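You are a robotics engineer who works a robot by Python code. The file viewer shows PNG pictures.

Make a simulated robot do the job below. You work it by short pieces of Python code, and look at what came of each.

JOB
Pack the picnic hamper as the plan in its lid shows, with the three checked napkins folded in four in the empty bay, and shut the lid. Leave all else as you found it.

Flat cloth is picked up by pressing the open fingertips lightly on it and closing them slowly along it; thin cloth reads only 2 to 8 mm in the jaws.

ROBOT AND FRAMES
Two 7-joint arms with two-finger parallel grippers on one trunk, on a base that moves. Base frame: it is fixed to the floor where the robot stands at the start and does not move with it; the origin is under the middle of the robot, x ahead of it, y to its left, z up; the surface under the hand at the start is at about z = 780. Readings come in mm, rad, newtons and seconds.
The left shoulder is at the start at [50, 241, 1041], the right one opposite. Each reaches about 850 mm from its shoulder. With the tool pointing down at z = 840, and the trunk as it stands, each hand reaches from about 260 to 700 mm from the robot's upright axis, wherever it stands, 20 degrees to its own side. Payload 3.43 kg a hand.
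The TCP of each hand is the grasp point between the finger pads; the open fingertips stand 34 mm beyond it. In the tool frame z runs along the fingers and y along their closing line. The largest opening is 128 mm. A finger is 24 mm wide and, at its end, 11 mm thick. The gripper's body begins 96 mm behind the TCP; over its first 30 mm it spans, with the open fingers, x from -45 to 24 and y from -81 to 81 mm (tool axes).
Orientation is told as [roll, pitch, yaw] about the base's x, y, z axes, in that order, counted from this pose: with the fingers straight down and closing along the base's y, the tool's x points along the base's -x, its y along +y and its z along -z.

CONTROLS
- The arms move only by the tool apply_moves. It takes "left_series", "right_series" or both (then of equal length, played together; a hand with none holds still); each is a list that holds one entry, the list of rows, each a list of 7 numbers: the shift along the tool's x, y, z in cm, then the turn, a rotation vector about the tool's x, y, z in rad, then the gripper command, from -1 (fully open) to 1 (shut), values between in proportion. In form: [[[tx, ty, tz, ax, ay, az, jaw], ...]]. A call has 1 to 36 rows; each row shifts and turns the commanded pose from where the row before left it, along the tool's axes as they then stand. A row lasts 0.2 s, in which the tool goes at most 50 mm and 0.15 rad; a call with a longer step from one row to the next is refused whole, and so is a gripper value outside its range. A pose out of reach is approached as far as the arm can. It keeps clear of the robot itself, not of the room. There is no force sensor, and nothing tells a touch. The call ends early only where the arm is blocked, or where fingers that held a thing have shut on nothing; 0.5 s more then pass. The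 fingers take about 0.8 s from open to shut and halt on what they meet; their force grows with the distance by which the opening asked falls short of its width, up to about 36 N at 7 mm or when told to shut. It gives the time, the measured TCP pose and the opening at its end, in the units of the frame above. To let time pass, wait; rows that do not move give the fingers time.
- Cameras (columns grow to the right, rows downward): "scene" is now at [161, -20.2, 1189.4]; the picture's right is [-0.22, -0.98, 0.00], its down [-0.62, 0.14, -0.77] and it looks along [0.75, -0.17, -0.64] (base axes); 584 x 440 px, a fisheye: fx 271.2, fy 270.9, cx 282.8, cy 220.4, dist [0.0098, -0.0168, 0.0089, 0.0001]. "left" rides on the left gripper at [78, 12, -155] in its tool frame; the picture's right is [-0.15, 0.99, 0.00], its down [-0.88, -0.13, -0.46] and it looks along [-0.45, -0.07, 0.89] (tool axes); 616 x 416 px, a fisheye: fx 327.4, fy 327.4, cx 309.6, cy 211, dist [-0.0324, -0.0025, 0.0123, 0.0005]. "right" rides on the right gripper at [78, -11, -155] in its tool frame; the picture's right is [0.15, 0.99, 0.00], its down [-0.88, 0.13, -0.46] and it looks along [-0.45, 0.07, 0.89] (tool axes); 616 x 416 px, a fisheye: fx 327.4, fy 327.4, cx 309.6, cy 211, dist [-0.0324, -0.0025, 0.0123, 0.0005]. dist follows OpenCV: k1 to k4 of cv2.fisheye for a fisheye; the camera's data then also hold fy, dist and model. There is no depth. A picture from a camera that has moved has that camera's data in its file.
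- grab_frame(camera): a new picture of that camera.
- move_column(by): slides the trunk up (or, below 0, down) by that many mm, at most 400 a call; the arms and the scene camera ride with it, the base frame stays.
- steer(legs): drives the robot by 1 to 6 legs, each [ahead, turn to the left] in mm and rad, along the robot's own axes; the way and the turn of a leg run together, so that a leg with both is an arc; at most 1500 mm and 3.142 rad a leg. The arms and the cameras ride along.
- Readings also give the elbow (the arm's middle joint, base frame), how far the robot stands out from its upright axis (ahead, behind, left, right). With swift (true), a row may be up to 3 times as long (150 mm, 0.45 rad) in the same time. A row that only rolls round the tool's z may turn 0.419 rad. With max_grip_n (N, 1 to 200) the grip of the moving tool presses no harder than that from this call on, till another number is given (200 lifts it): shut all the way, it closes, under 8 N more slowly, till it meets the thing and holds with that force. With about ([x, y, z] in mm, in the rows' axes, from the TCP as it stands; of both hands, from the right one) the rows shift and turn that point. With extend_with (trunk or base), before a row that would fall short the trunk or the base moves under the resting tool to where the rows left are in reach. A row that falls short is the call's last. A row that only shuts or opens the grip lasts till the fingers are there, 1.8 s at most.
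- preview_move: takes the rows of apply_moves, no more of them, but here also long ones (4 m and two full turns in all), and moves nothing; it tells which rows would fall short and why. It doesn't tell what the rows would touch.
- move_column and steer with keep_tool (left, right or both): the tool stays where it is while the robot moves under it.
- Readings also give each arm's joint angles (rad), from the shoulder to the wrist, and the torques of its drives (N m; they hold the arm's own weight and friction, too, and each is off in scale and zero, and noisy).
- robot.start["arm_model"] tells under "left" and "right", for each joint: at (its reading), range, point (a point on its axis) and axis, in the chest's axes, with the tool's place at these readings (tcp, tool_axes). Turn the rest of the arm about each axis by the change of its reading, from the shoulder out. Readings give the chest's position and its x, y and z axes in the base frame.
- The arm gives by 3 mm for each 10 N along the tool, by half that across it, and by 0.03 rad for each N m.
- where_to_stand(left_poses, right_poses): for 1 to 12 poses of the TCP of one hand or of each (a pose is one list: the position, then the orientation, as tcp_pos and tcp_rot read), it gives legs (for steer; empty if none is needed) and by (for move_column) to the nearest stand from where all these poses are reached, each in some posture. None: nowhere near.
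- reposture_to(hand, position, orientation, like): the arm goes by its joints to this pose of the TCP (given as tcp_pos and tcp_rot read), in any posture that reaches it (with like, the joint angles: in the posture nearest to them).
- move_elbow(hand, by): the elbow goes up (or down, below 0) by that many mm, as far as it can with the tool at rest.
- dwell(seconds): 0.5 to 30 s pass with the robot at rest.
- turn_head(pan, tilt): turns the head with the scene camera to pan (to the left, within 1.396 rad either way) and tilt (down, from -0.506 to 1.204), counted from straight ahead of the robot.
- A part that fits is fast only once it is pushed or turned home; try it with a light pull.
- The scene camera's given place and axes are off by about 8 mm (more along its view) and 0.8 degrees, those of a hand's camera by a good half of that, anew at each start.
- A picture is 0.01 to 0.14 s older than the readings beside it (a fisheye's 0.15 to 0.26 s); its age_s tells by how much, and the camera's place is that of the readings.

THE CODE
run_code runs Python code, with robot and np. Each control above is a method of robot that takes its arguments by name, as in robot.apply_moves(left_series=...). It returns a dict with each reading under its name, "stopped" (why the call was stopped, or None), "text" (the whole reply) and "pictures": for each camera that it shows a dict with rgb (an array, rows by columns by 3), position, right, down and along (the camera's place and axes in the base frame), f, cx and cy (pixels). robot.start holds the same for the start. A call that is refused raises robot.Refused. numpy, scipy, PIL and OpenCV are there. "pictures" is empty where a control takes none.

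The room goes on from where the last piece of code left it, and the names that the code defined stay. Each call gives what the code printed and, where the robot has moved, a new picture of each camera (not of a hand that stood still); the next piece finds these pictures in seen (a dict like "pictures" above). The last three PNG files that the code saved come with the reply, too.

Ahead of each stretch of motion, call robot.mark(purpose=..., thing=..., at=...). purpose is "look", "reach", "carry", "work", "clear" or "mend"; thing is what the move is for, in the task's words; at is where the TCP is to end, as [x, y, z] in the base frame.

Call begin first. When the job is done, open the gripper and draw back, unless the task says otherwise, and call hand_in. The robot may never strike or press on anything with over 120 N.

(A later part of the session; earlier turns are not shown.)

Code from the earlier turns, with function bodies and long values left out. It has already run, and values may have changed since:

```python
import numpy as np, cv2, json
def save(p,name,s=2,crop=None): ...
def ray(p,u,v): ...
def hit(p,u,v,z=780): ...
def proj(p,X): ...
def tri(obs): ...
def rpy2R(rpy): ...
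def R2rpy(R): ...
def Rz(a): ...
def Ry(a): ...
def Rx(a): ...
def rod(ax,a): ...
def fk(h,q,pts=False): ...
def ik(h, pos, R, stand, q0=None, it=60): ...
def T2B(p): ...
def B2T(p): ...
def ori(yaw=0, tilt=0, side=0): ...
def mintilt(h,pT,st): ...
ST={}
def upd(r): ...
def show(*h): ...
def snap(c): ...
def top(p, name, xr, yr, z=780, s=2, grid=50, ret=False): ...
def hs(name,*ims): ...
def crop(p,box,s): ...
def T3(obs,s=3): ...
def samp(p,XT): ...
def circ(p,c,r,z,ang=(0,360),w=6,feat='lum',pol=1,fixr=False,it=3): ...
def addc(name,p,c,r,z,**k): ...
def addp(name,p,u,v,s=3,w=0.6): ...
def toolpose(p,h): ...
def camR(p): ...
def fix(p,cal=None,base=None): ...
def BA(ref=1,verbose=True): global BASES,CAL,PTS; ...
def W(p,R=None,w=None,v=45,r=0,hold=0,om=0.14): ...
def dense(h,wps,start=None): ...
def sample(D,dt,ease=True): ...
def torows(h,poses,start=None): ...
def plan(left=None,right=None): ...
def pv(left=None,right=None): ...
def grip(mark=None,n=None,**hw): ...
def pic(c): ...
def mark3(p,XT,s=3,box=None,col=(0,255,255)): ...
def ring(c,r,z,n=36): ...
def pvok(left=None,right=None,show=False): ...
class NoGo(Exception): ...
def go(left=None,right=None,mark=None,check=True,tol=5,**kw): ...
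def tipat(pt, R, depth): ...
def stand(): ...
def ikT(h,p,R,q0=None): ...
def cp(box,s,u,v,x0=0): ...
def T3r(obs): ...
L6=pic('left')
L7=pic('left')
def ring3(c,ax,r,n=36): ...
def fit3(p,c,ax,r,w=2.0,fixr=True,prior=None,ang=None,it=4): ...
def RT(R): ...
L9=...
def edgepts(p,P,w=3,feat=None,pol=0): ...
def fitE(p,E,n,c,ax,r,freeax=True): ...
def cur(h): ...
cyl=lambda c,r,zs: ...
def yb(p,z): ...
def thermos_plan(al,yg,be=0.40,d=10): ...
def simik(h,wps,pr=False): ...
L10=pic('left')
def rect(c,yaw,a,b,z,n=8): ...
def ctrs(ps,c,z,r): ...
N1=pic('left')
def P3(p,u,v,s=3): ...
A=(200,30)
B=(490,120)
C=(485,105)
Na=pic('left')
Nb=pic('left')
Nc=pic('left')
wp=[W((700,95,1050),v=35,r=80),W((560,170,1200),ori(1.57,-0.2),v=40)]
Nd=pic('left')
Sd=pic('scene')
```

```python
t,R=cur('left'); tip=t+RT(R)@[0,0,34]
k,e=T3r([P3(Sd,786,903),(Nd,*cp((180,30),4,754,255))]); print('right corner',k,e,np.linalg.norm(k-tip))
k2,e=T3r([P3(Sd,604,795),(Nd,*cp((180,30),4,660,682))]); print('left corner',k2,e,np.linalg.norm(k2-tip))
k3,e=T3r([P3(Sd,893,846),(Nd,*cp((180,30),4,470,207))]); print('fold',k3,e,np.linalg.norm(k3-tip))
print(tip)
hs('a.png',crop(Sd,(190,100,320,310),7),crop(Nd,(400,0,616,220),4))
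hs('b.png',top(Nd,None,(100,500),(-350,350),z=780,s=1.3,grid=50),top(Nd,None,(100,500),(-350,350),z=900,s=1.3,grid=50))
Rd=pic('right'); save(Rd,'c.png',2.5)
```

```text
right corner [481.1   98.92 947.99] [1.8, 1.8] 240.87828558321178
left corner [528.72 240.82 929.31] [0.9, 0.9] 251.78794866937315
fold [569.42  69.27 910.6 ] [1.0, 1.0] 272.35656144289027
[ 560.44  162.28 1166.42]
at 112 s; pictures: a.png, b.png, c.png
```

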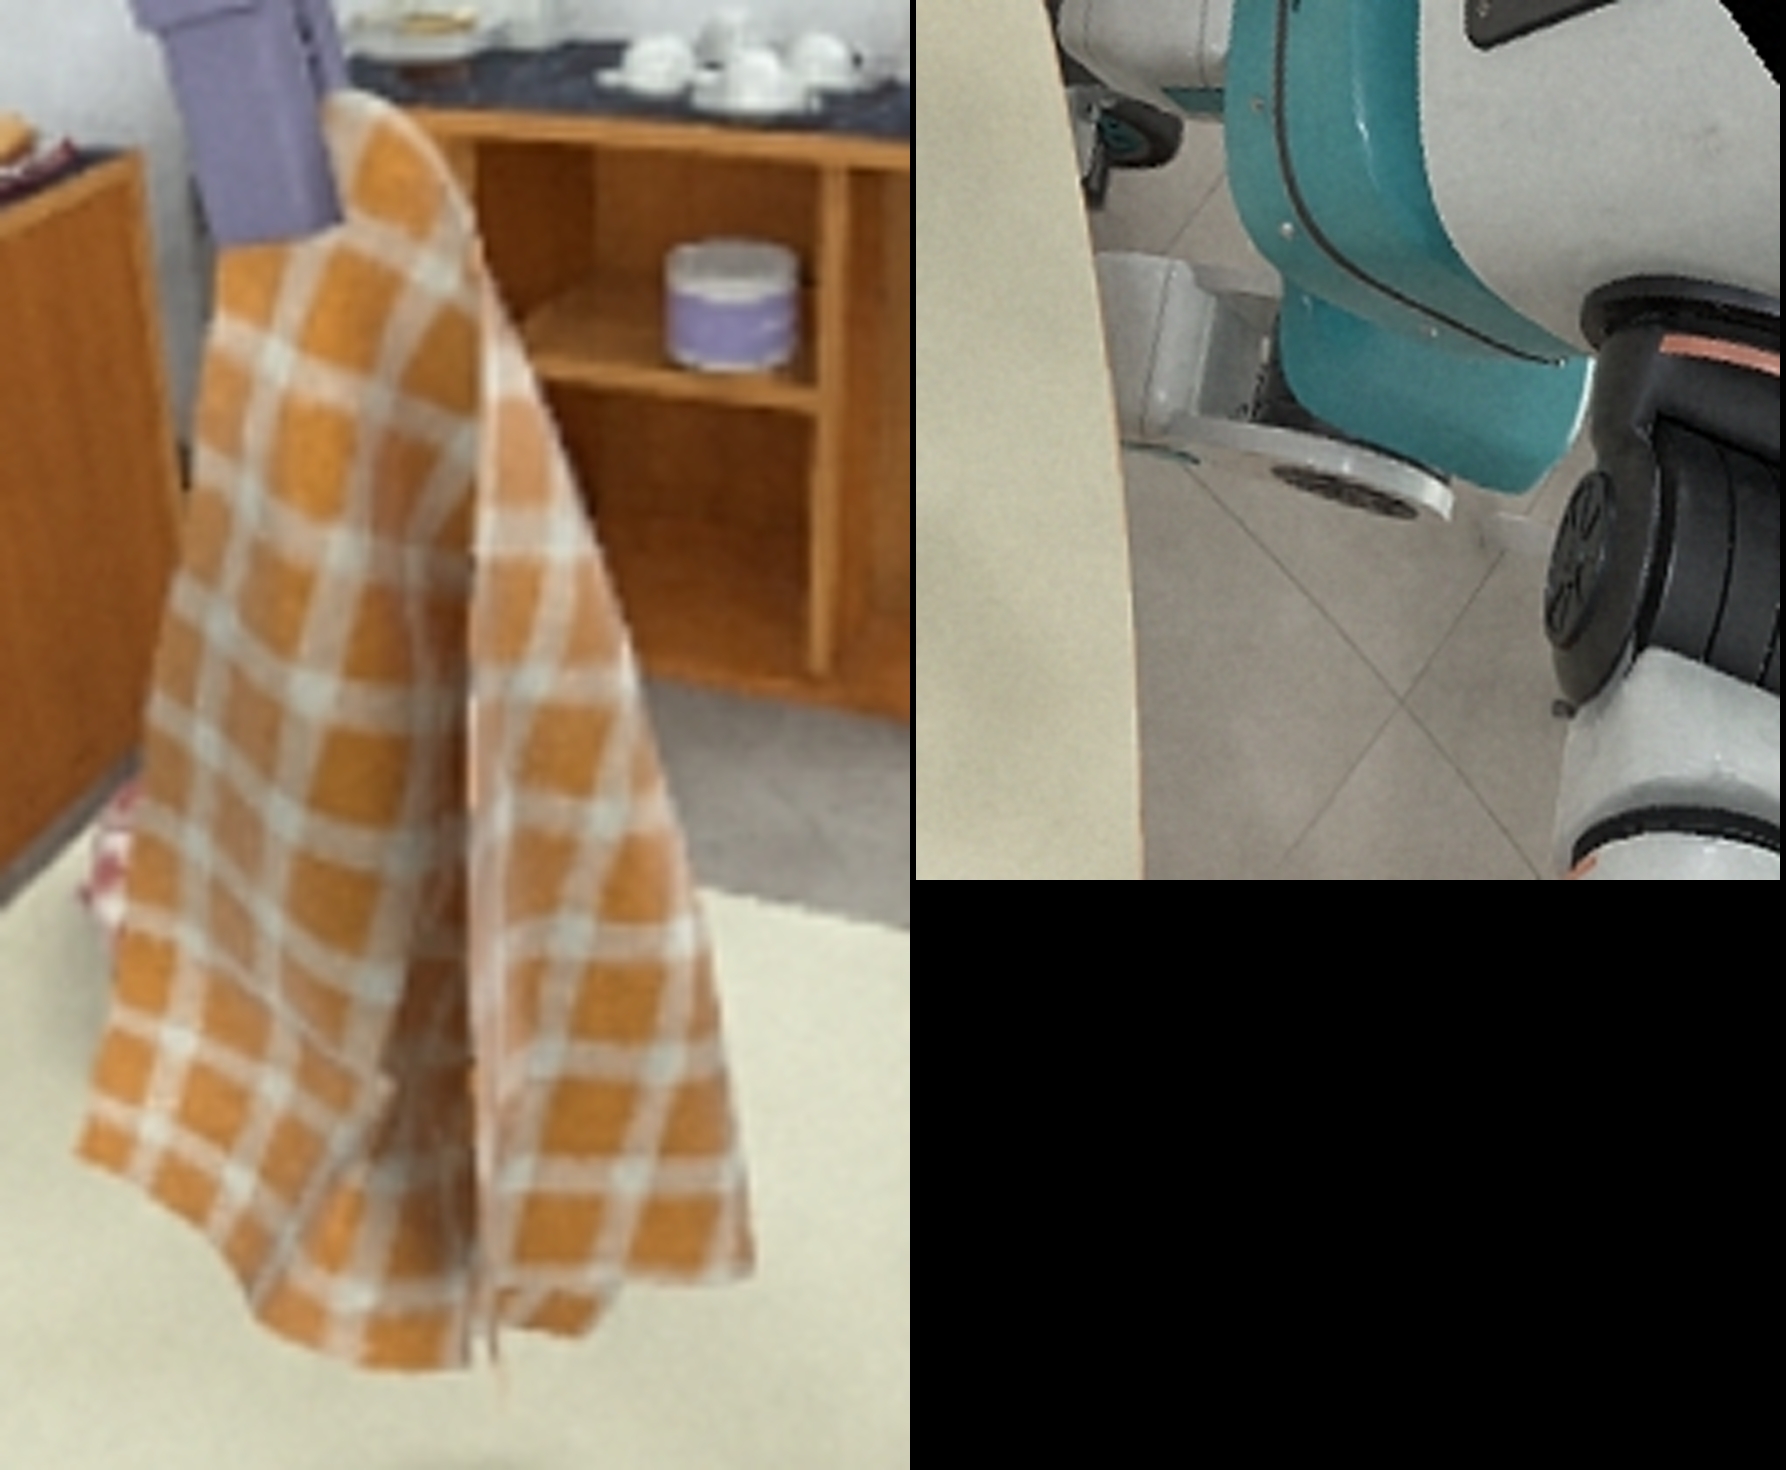

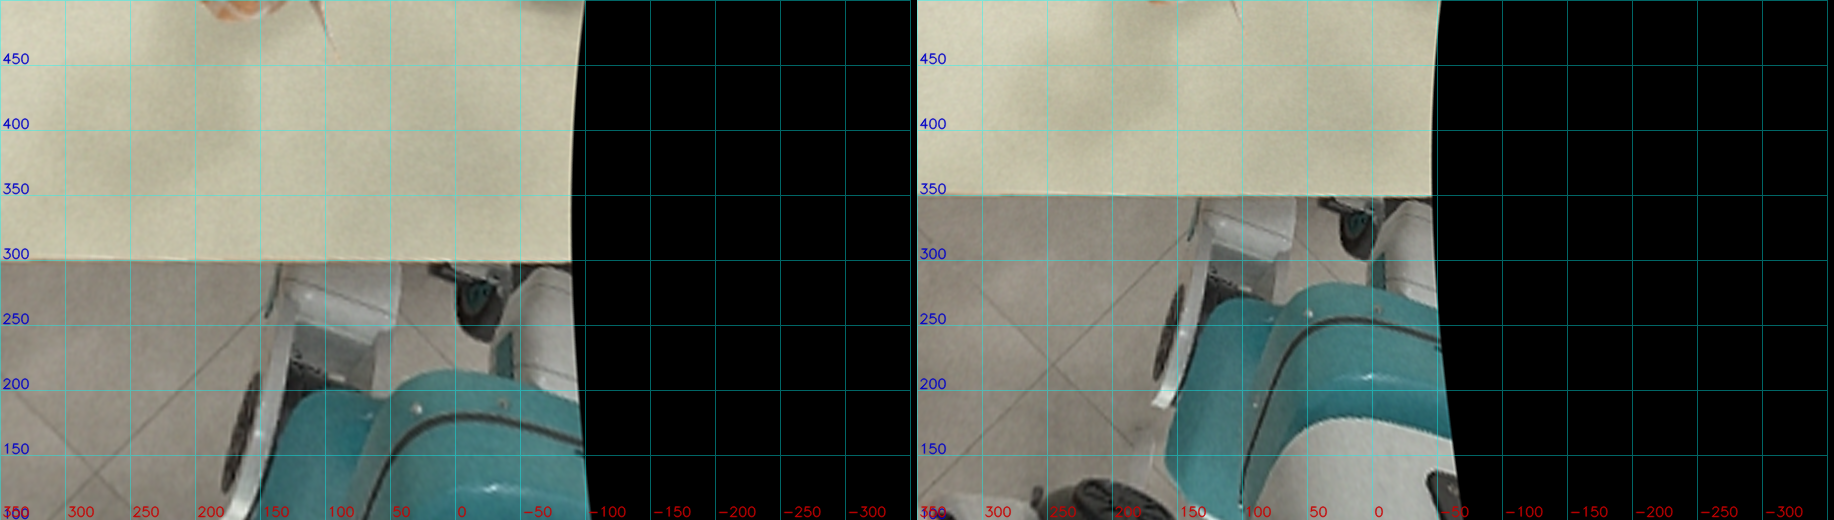

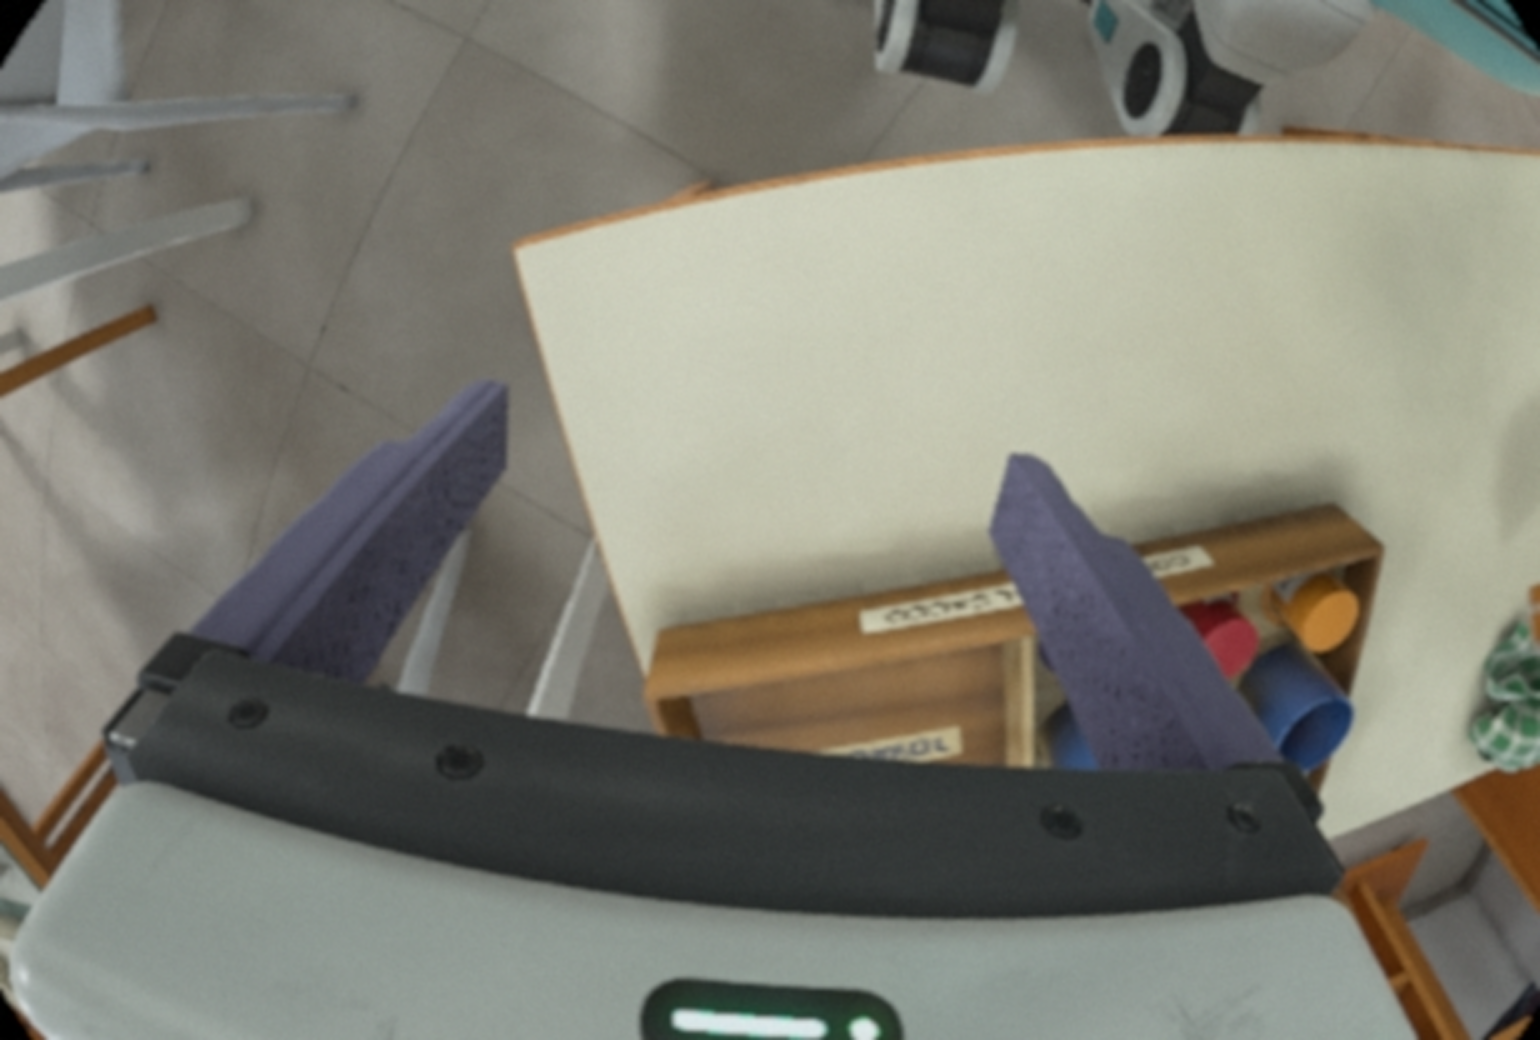

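```python
robot.mark(purpose='carry',thing='orange napkin, facing the free part of the table',at=ST['left_tcp_pos'])
r=upd(robot.steer(legs=[[0,0.5]],keep_tool='left')); STAND=2
show(); print(r['text'][:200])
upd(robot.turn_head(pan=0.15,tilt=0.65))
Rr=ori(np.radians(-114),np.radians(-65)); k=np.array([518,104,938.])
lw=[W((540,190,1195),ori(2.0,-0.2)),W((520,210,1190),ori(2.4,-0.2))]
tr,_=cur('right')
rw=[W((470,-130,1000),ori(-0.9,-0.5),w=70,r=40),W(tipat(k,Rr,34+70),Rr,w=50)]
print(pvok(lw,rw,True),simik('right',rw+[W(tipat(k,Rr,14))]),simik('left',lw))
```

```text
left T [ 559.63  170.35 1200.  ] z [-0.   -0.19 -0.98] y [-1. -0.  0.] w 2.0 q [2.34, 0.356, -1.833, 1.016, -0.782, 1.864, -0.977] elb [ 317.25  339.57 1305.  ]
right T [ 495.76 -232.82 1009.1 ] z [ 0. -0. -1.] y [-0.15  0.99 -0.  ] w 127.9 q [2.224, 1.079, -1.82, 2.108, -1.141, 1.703, -2.119] elb [ 365.9  -499.41 1198.  ]
stop None t 117.5 robot [108.7, -8.8, 0.343] chest [109.1, -8.9, 1102.0]
time: 117.5
left_tcp_pos: [517.8, 272.2, 1200.0]
left_tcp_rot: [0.004, 0.195, 1.763]
left_grip_width: 2.0
left_joint angles: [2.34, 0.356, -1.833, 1.016, -0.782, 1.864, -0.977]
left_joint torques: [12
preview 19 rows: right hand would fall short: row 18, 19 (row 18: joint 4 at its end (1 is at the shoulder); short by 5.0 mm and 0.035 rad; the last pose is in reach with the trunk moved by 50.0 mm; with extend_with the robot looks for a place from which the rows are in reach)
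False (np.float64(16.0), array([0.74, 1.08, 0.34, 0.03, 0.08, 0.31, 0.95])) (np.float64(0.2), array([0.41, 0.78, 0.56, 1.03, 2.08, 0.17, 2.11]))
at 119 s; pictures: scene, right
```

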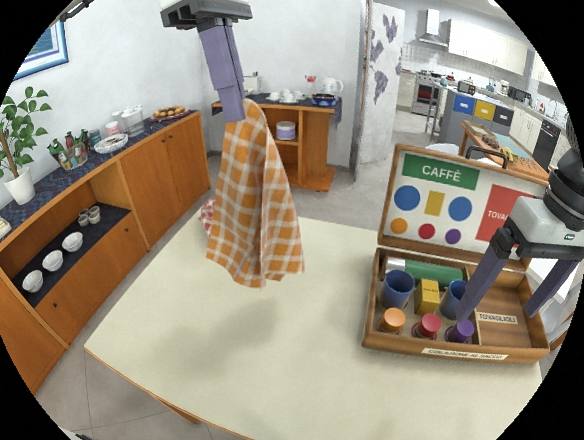

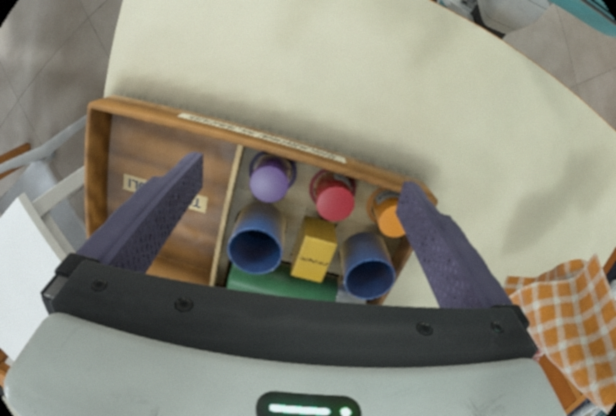

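```python
k=np.array([563,124,938.])
lw=[W((562,200,1195),ori(2.0,-0.2)),W((565,230,1190),ori(2.4,-0.2))]
rw=[W((510,-100,1000),ori(-0.9,-0.5),w=70,r=40),W(tipat(k,Rr,34+70),Rr,w=50)]
print(simik('right',rw+[W(tipat(k,Rr,14))]),simik('left',lw))
PS=go(right=rw,left=lw,mark=('reach','second corner of the orange napkin'))
Ra=pic('right'); La=pic('left'); Sa=pic('scene'); show()
save(Ra,'a.png',3); hs('b.png',crop(La,(180,30,440,280),4),crop(Sa,(190,90,400,340),4))
```

```text
(np.float64(0.4), array([0.55, 0.72, 0.03, 0.16, 1.64, 0.32, 0.95])) (np.float64(0.2), array([0.5 , 0.78, 0.55, 1.  , 2.05, 0.16, 2.09]))
left at [ 565.41  230.54 1190.2 ] err [0.41 0.54 0.2 ] rot err [-0.3 -0.1 -0.1] w 2.0 q [ 2.47  0.51 -2.01  1.21 -0.82  1.69 -0.25] t 124.2
right at [524.35  37.71 982.4 ] err [-0.31 -0.18  0.45] rot err [ 0.2 -0.   0. ] w 49.9 q [ 1.46  0.92 -1.53  2.37 -2.41  0.63  0.85] t 124.2
left T [ 565.41  230.54 1190.2 ] z [ 0.15 -0.14 -0.98] y [-0.68 -0.74  0.  ] w 2.0 q [2.468, 0.51, -2.014, 1.21, -0.817, 1.693, -0.251] elb [ 273.94  379.39 1315.  ]
right T [524.35  37.71 982.4 ] z [ 0.37  0.83 -0.42] y [ 0.91 -0.41  0.  ] w 49.9 q [1.456, 0.918, -1.534, 2.374, -2.412, 0.63, 0.853] elb [ 429.67 -458.64 1080.  ]
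stop None t 124.2 robot [108.7, -8.8, 0.343] chest [109.0, -9.0, 1102.4]
at 125 s; pictures: scene, right, left, a.png, b.png
```

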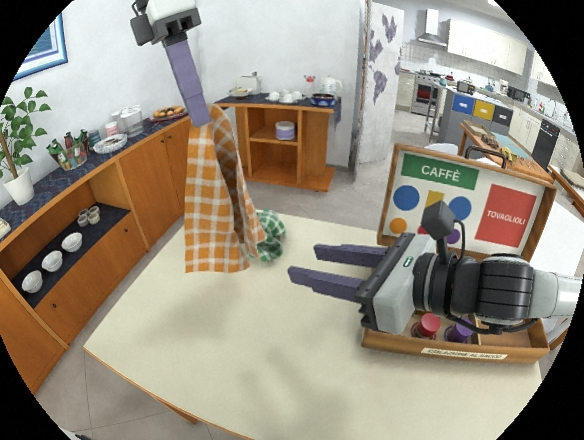

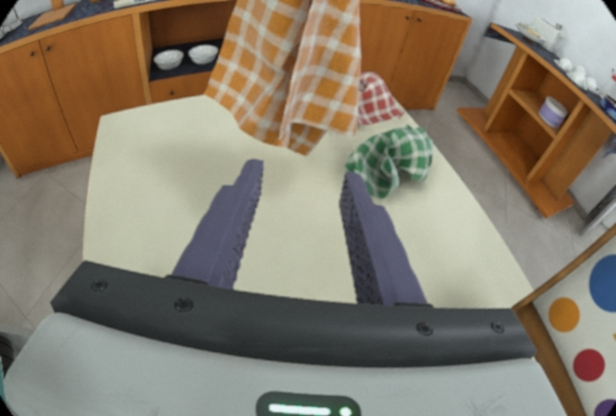

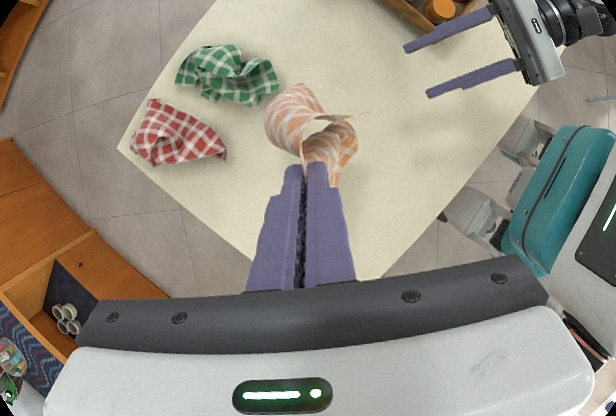

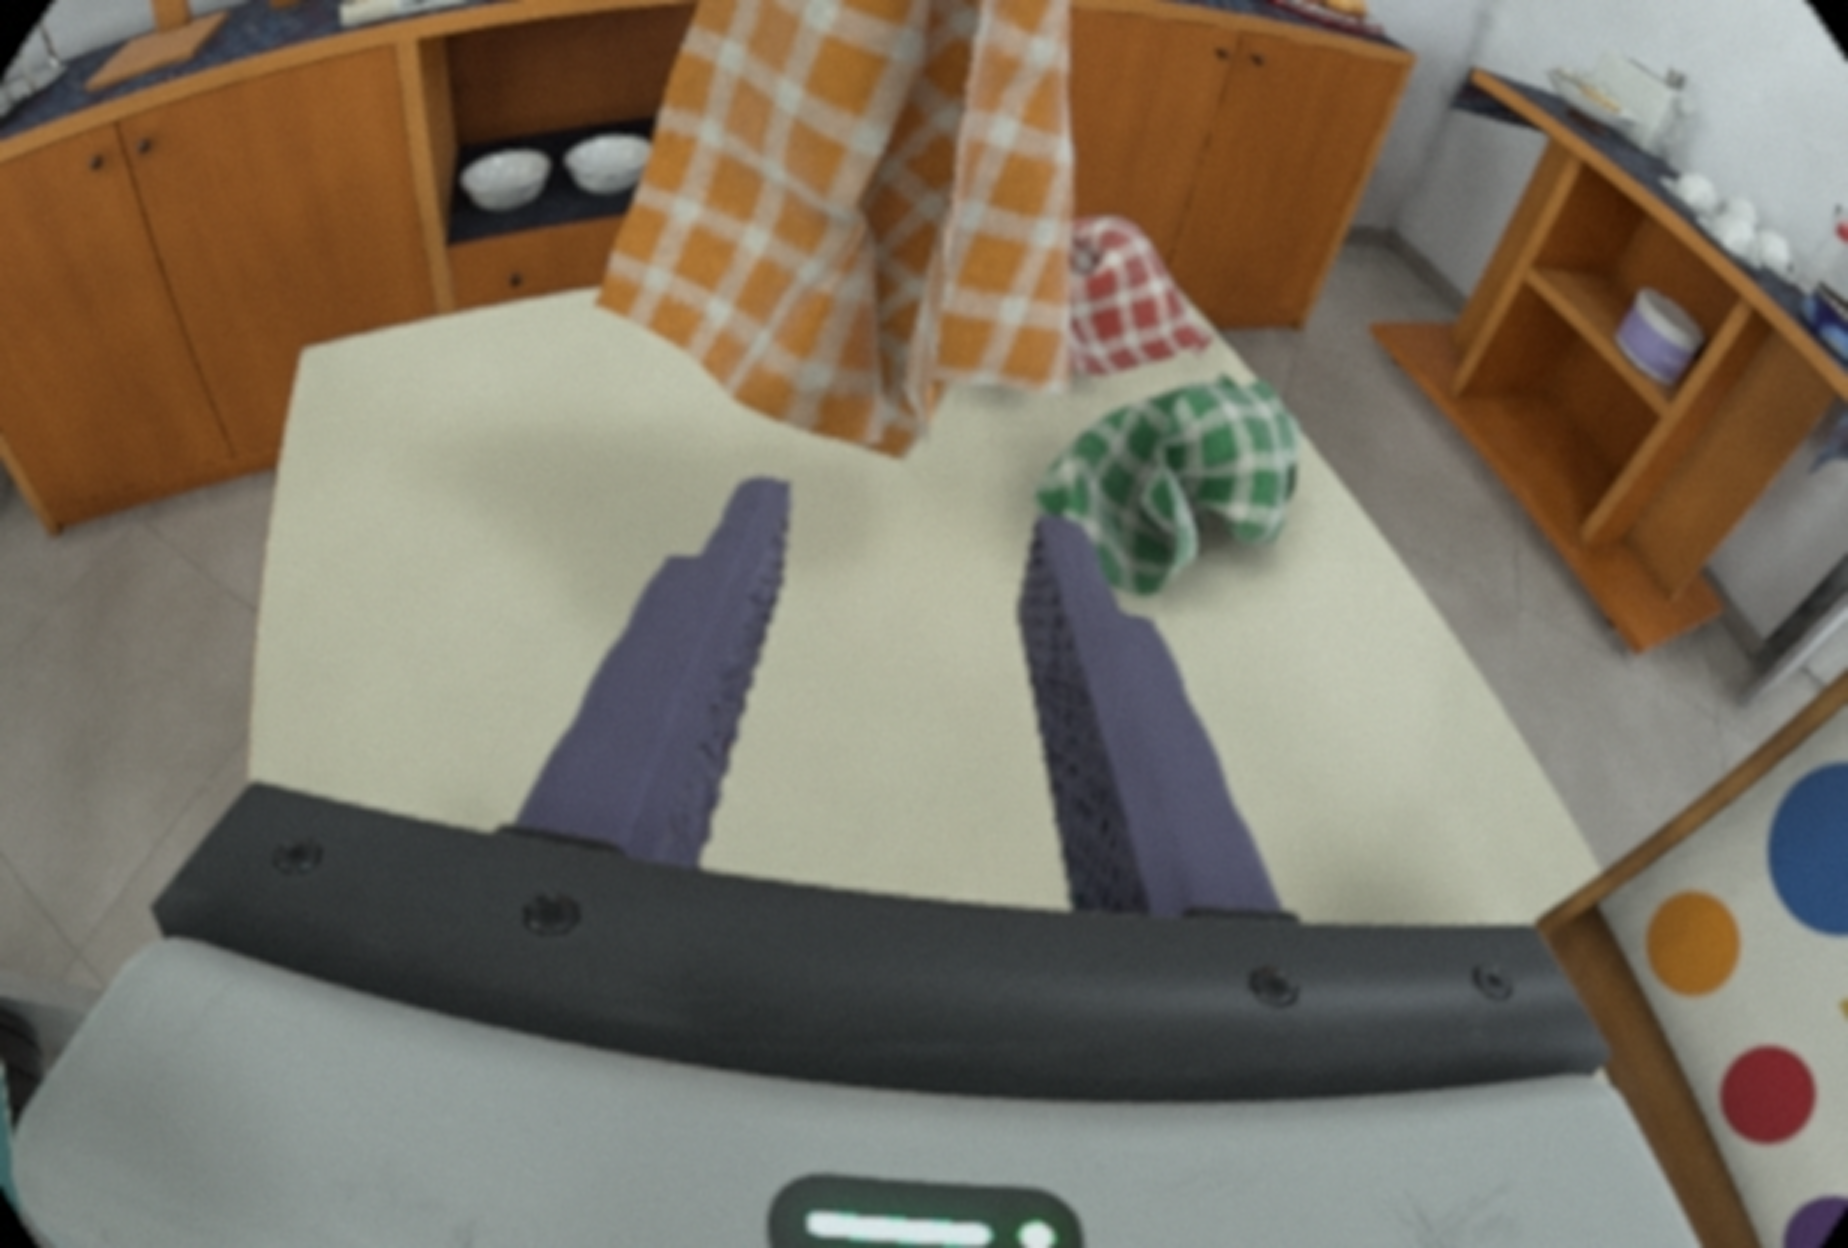

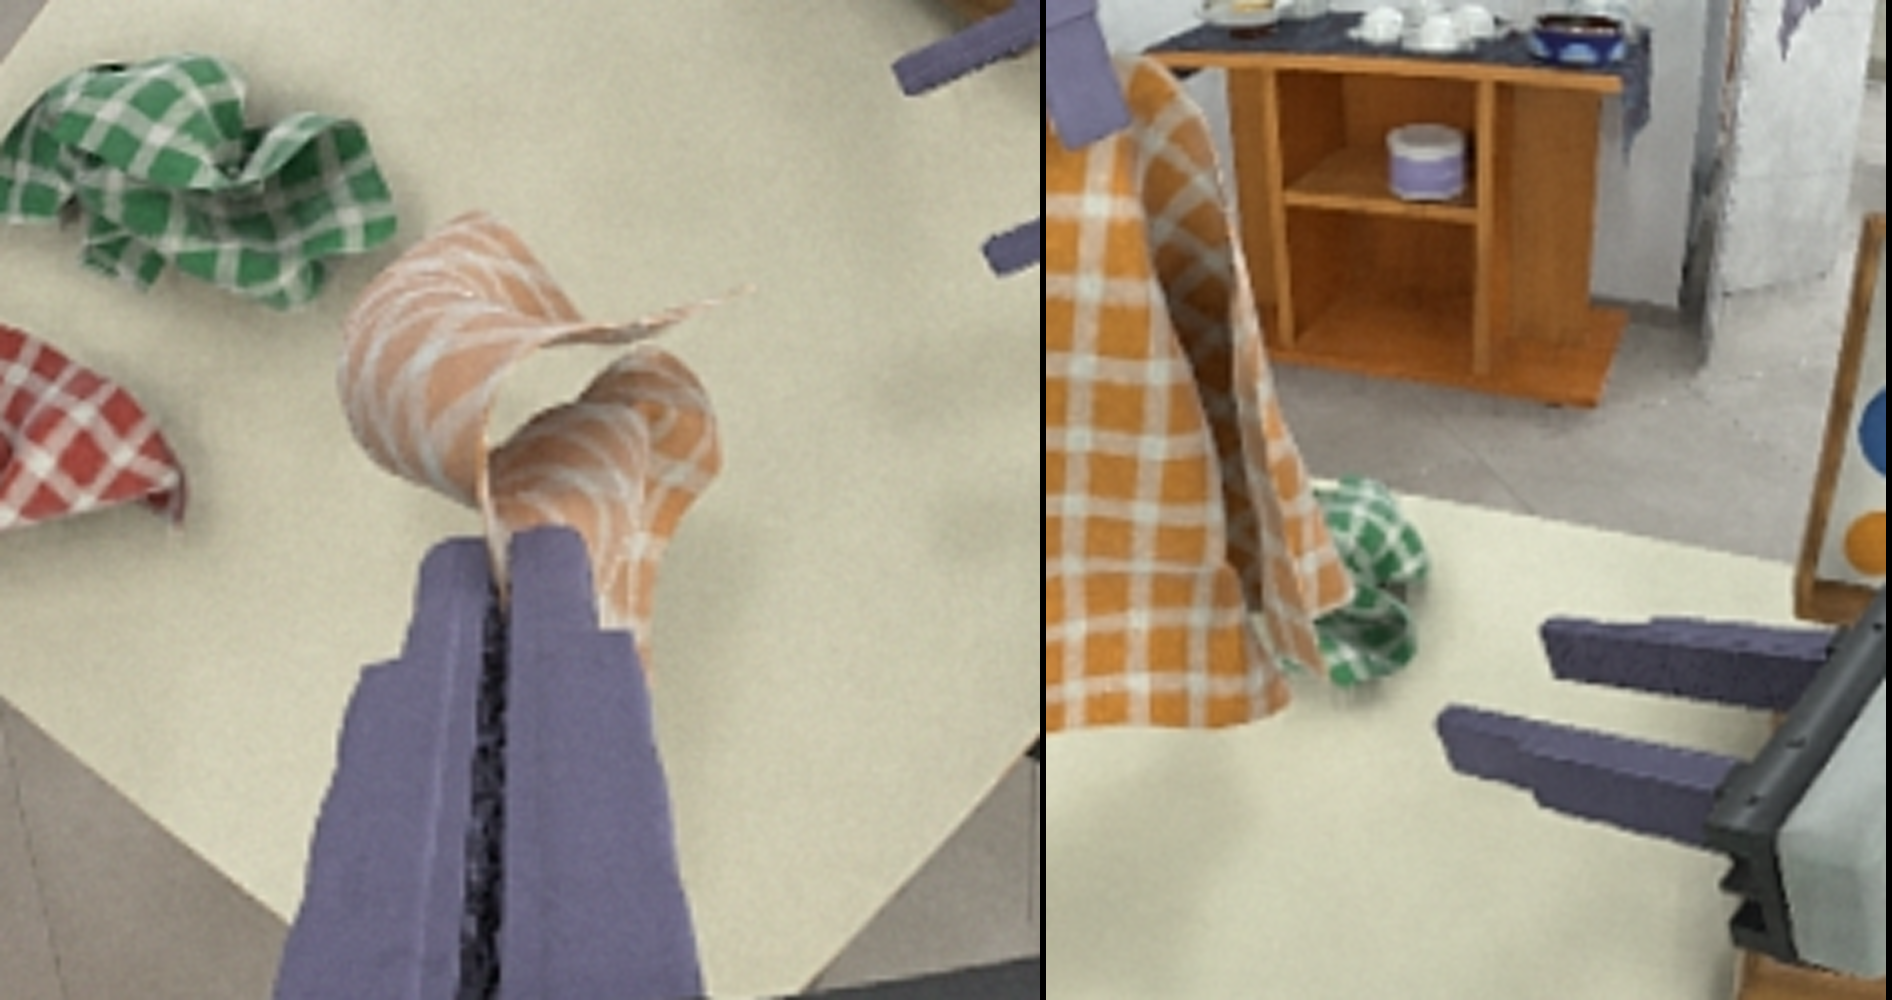

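```python
k,e=T3r([P3(Ra,926,441),(La,*cp((180,30),4,756,289)),(Sa,*cp((190,90),4,1322,680,1046))]); print(k,e)
print(T3r([(La,*cp((180,30),4,756,289)),(Sa,*cp((190,90),4,1322,680,1046))]))
print('left corner',T3r([P3(Ra,597,302),(Sa,185,271.5)]))
print('low corner',T3r([P3(Ra,903,460),(Sa,*cp((190,90),4,1290,705,1046))]))
hs('a.png',mark3(Ra,[k],8,(260,40,370,170)),mark3(Sa,[k],10,(215,170,295,280)))
```

```text
[559.53 136.18 934.25] [12.3, 6.9, 12.6]
(array([551.69, 137.97, 938.84]), [7.5, 7.5])
left corner (array([492.51, 260.95, 916.43]), [5.3, 5.3])
low corner (array([588.1 , 182.19, 874.15]), [2.9, 2.9])
at 125 s; pictures: a.png
```

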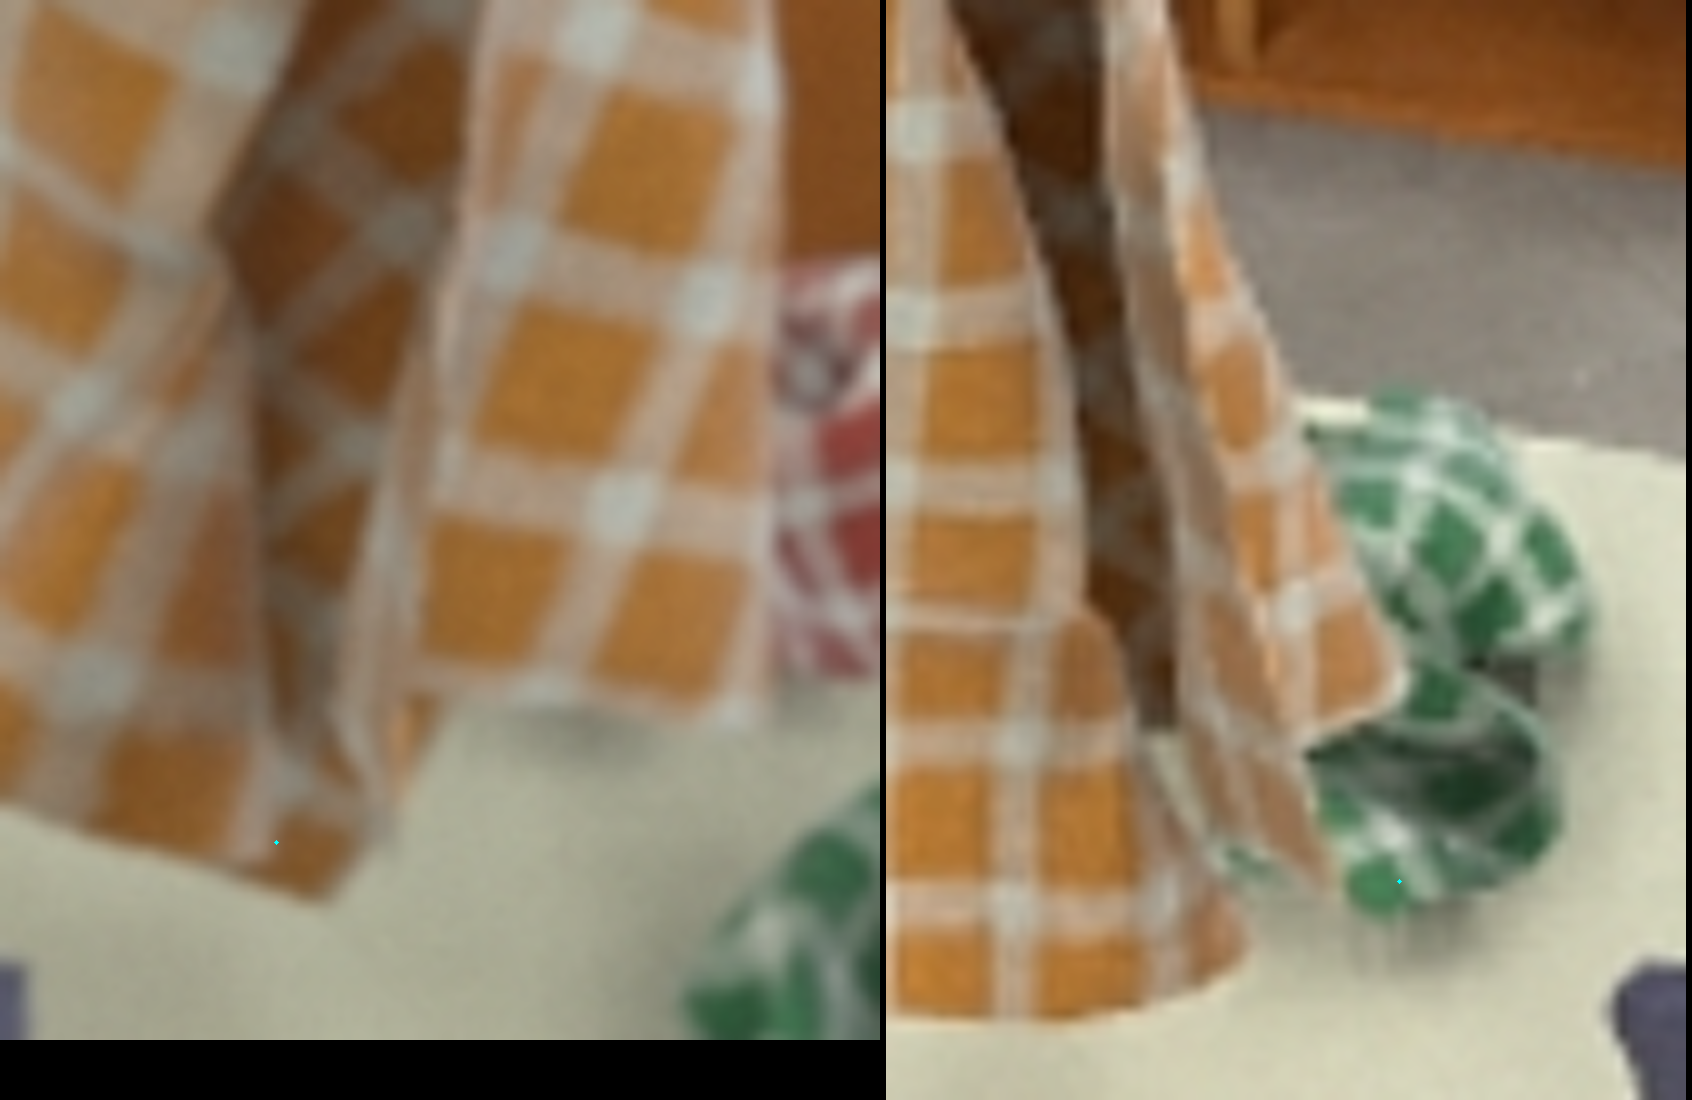

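```python
Ra=pic('right'); La=pic('left'); Sa=pic('scene'); Ra2=pic('right'); print(ST['time'])
hs('a.png',crop(Ra,(260,60,370,190),7),crop(Ra2,(260,60,370,190),7))
hs('b.png',crop(La,(290,60,400,160),8),crop(Sa,(215,190,305,290),9))
```

```text
124.2
at 127 s; pictures: a.png, b.png
```

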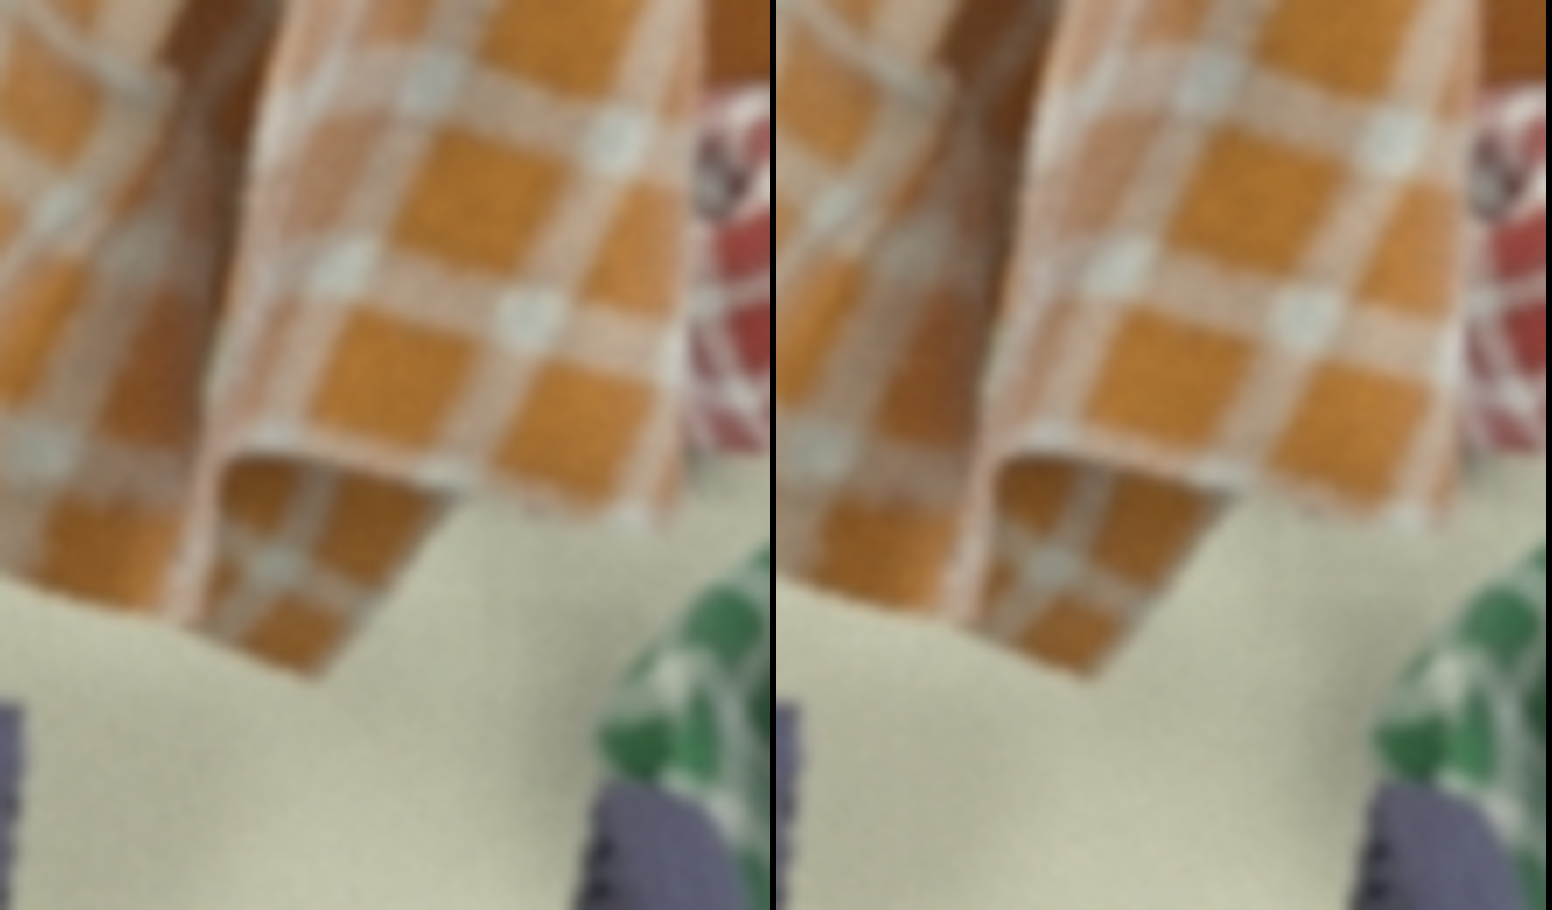

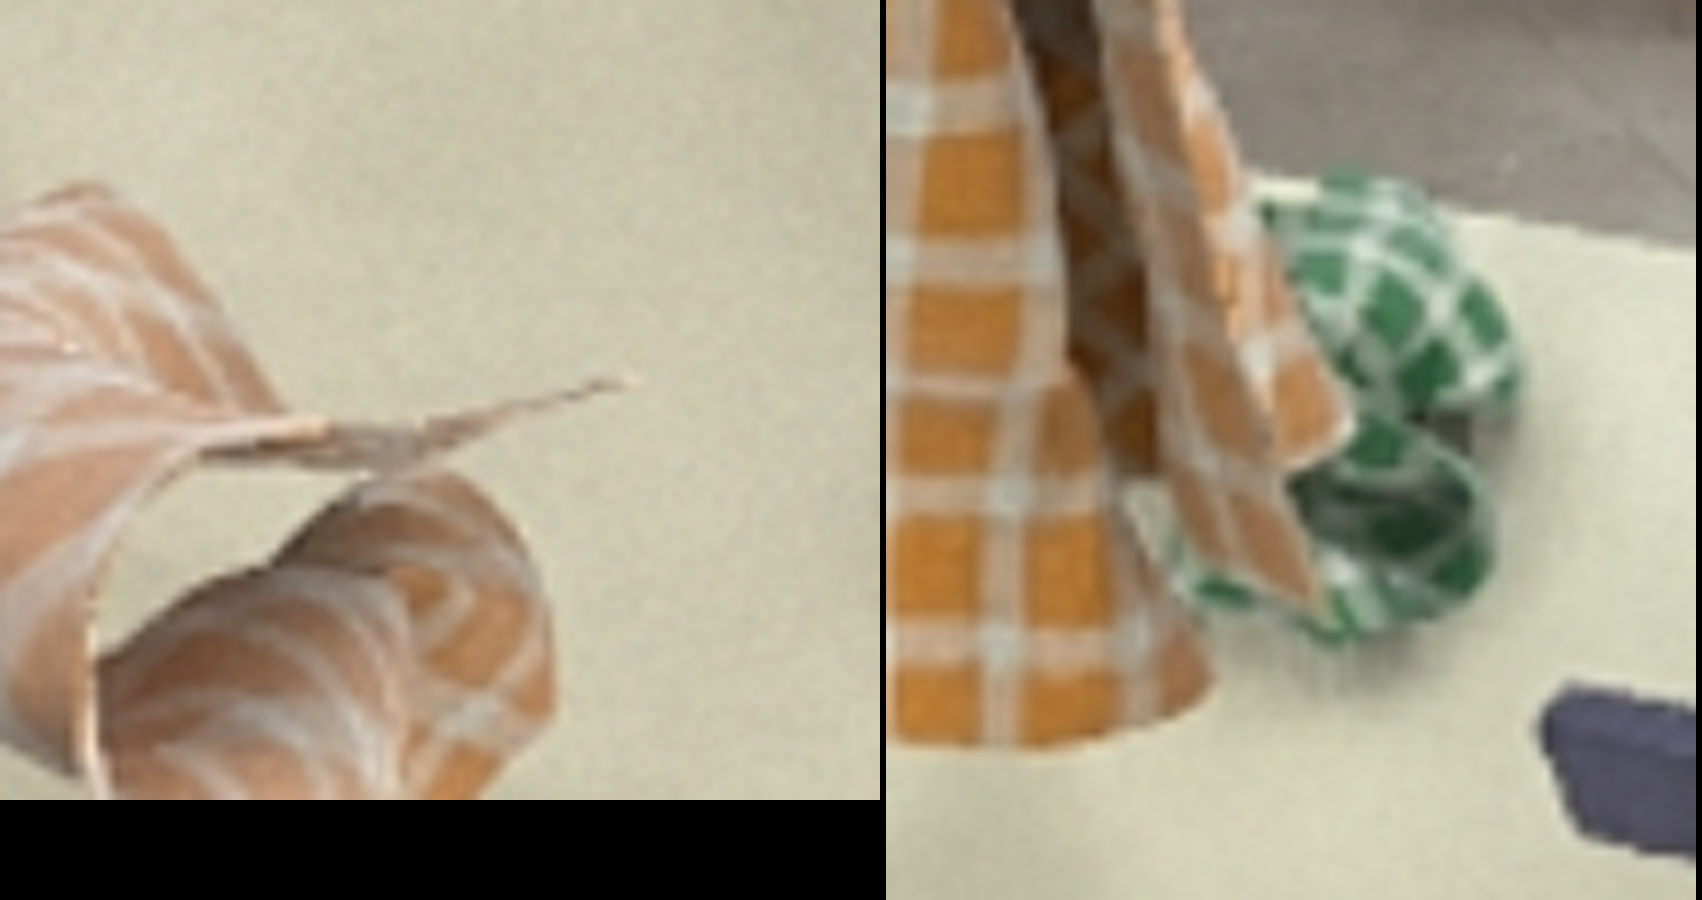

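```python
k,e=T3r([(Ra,*cp((260,60),7,182,628)),(La,*cp((290,60),8,642,378)),(Sa,*cp((215,190),9,1330,622,886))]); print(k,e)
k1,e=T3r([(Ra,*cp((260,60),7,215,490)),(Sa,*cp((215,190),9,1230,575,886))]); print('side edge',k1,e)
k2,e=T3r([(La,*cp((290,60),8,545,405)),(Sa,*cp((215,190),9,1270,470,886))]); print('top edge',k2,e)
print('low corner',T3r([(Ra,*cp((260,60),7,318,686)),(Sa,*cp((215,190),9,1215,690,886))]))
hs('a.png',mark3(Ra,[k,k1,k2],7,(260,60,370,190)),mark3(Sa,[k,k1,k2],9,(215,190,305,290)))
```

```text
[551.19 134.86 935.95] [3.2, 1.4, 3.4]
side edge [565.95 162.9  929.54] [0.5, 0.5]
top edge [561.15 151.03 964.49] [0.8, 0.8]
low corner (array([596.68, 185.74, 862.53]), [2.4, 2.4])
at 127 s; pictures: a.png
```

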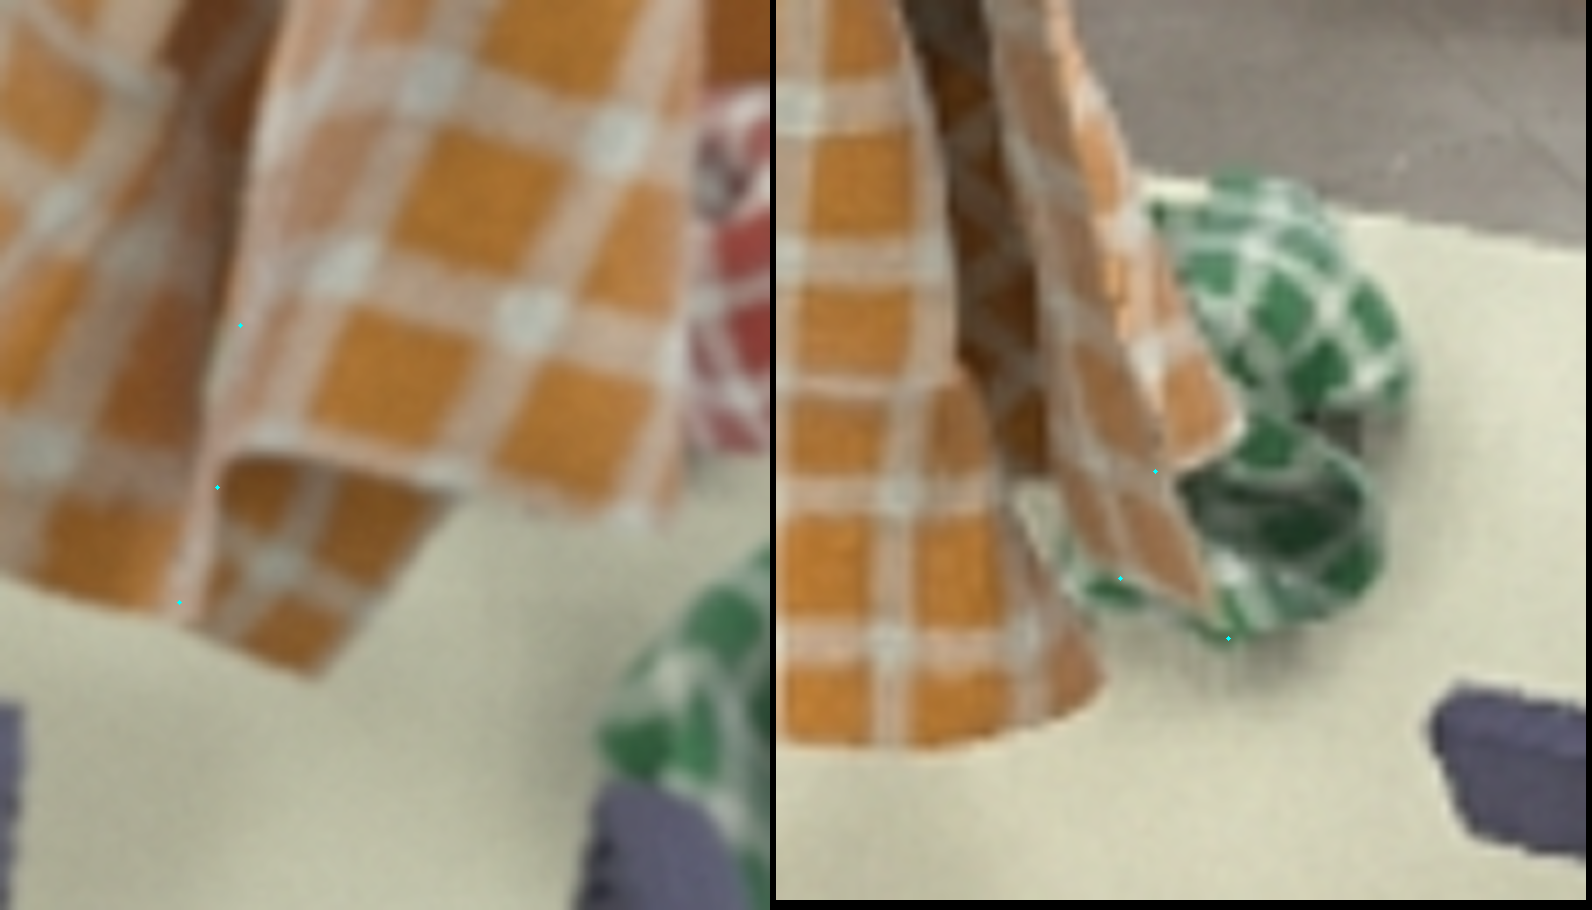

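```python
k=np.array([551,134,935.]); Rr=ori(np.radians(-118),np.radians(-65)); M=RT(Rr)
pg=k+M@[11,0,20-34]
go(right=[W(pg-M[:,2]*35,Rr,w=34,r=15,v=30),W(pg,w=30,v=18)],mark=('reach','second corner of the orange napkin'))
Rb=pic('right'); Sb=pic('scene')
grip(right=0,n=36)
Rc=pic('right'); Sc=pic('scene')
hs('a.png',crop(Rb,(240,80,380,240),6),crop(Rc,(240,80,380,240),6))
hs('b.png',crop(Sb,(215,190,305,290),9),crop(Sc,(215,190,305,290),9))
```

```text
right at [547.74 127.22 950.1 ] err [ 0.51  0.32 -0.79] rot err [-0.1 -0.   0. ] w 29.6 q [ 1.35  0.55 -1.53  2.15 -2.66  0.8   1.03] t 128.7
right grip 1.6 [547.62 127.14 950.1 ] None
at 130 s; pictures: scene, right, a.png, b.png
```

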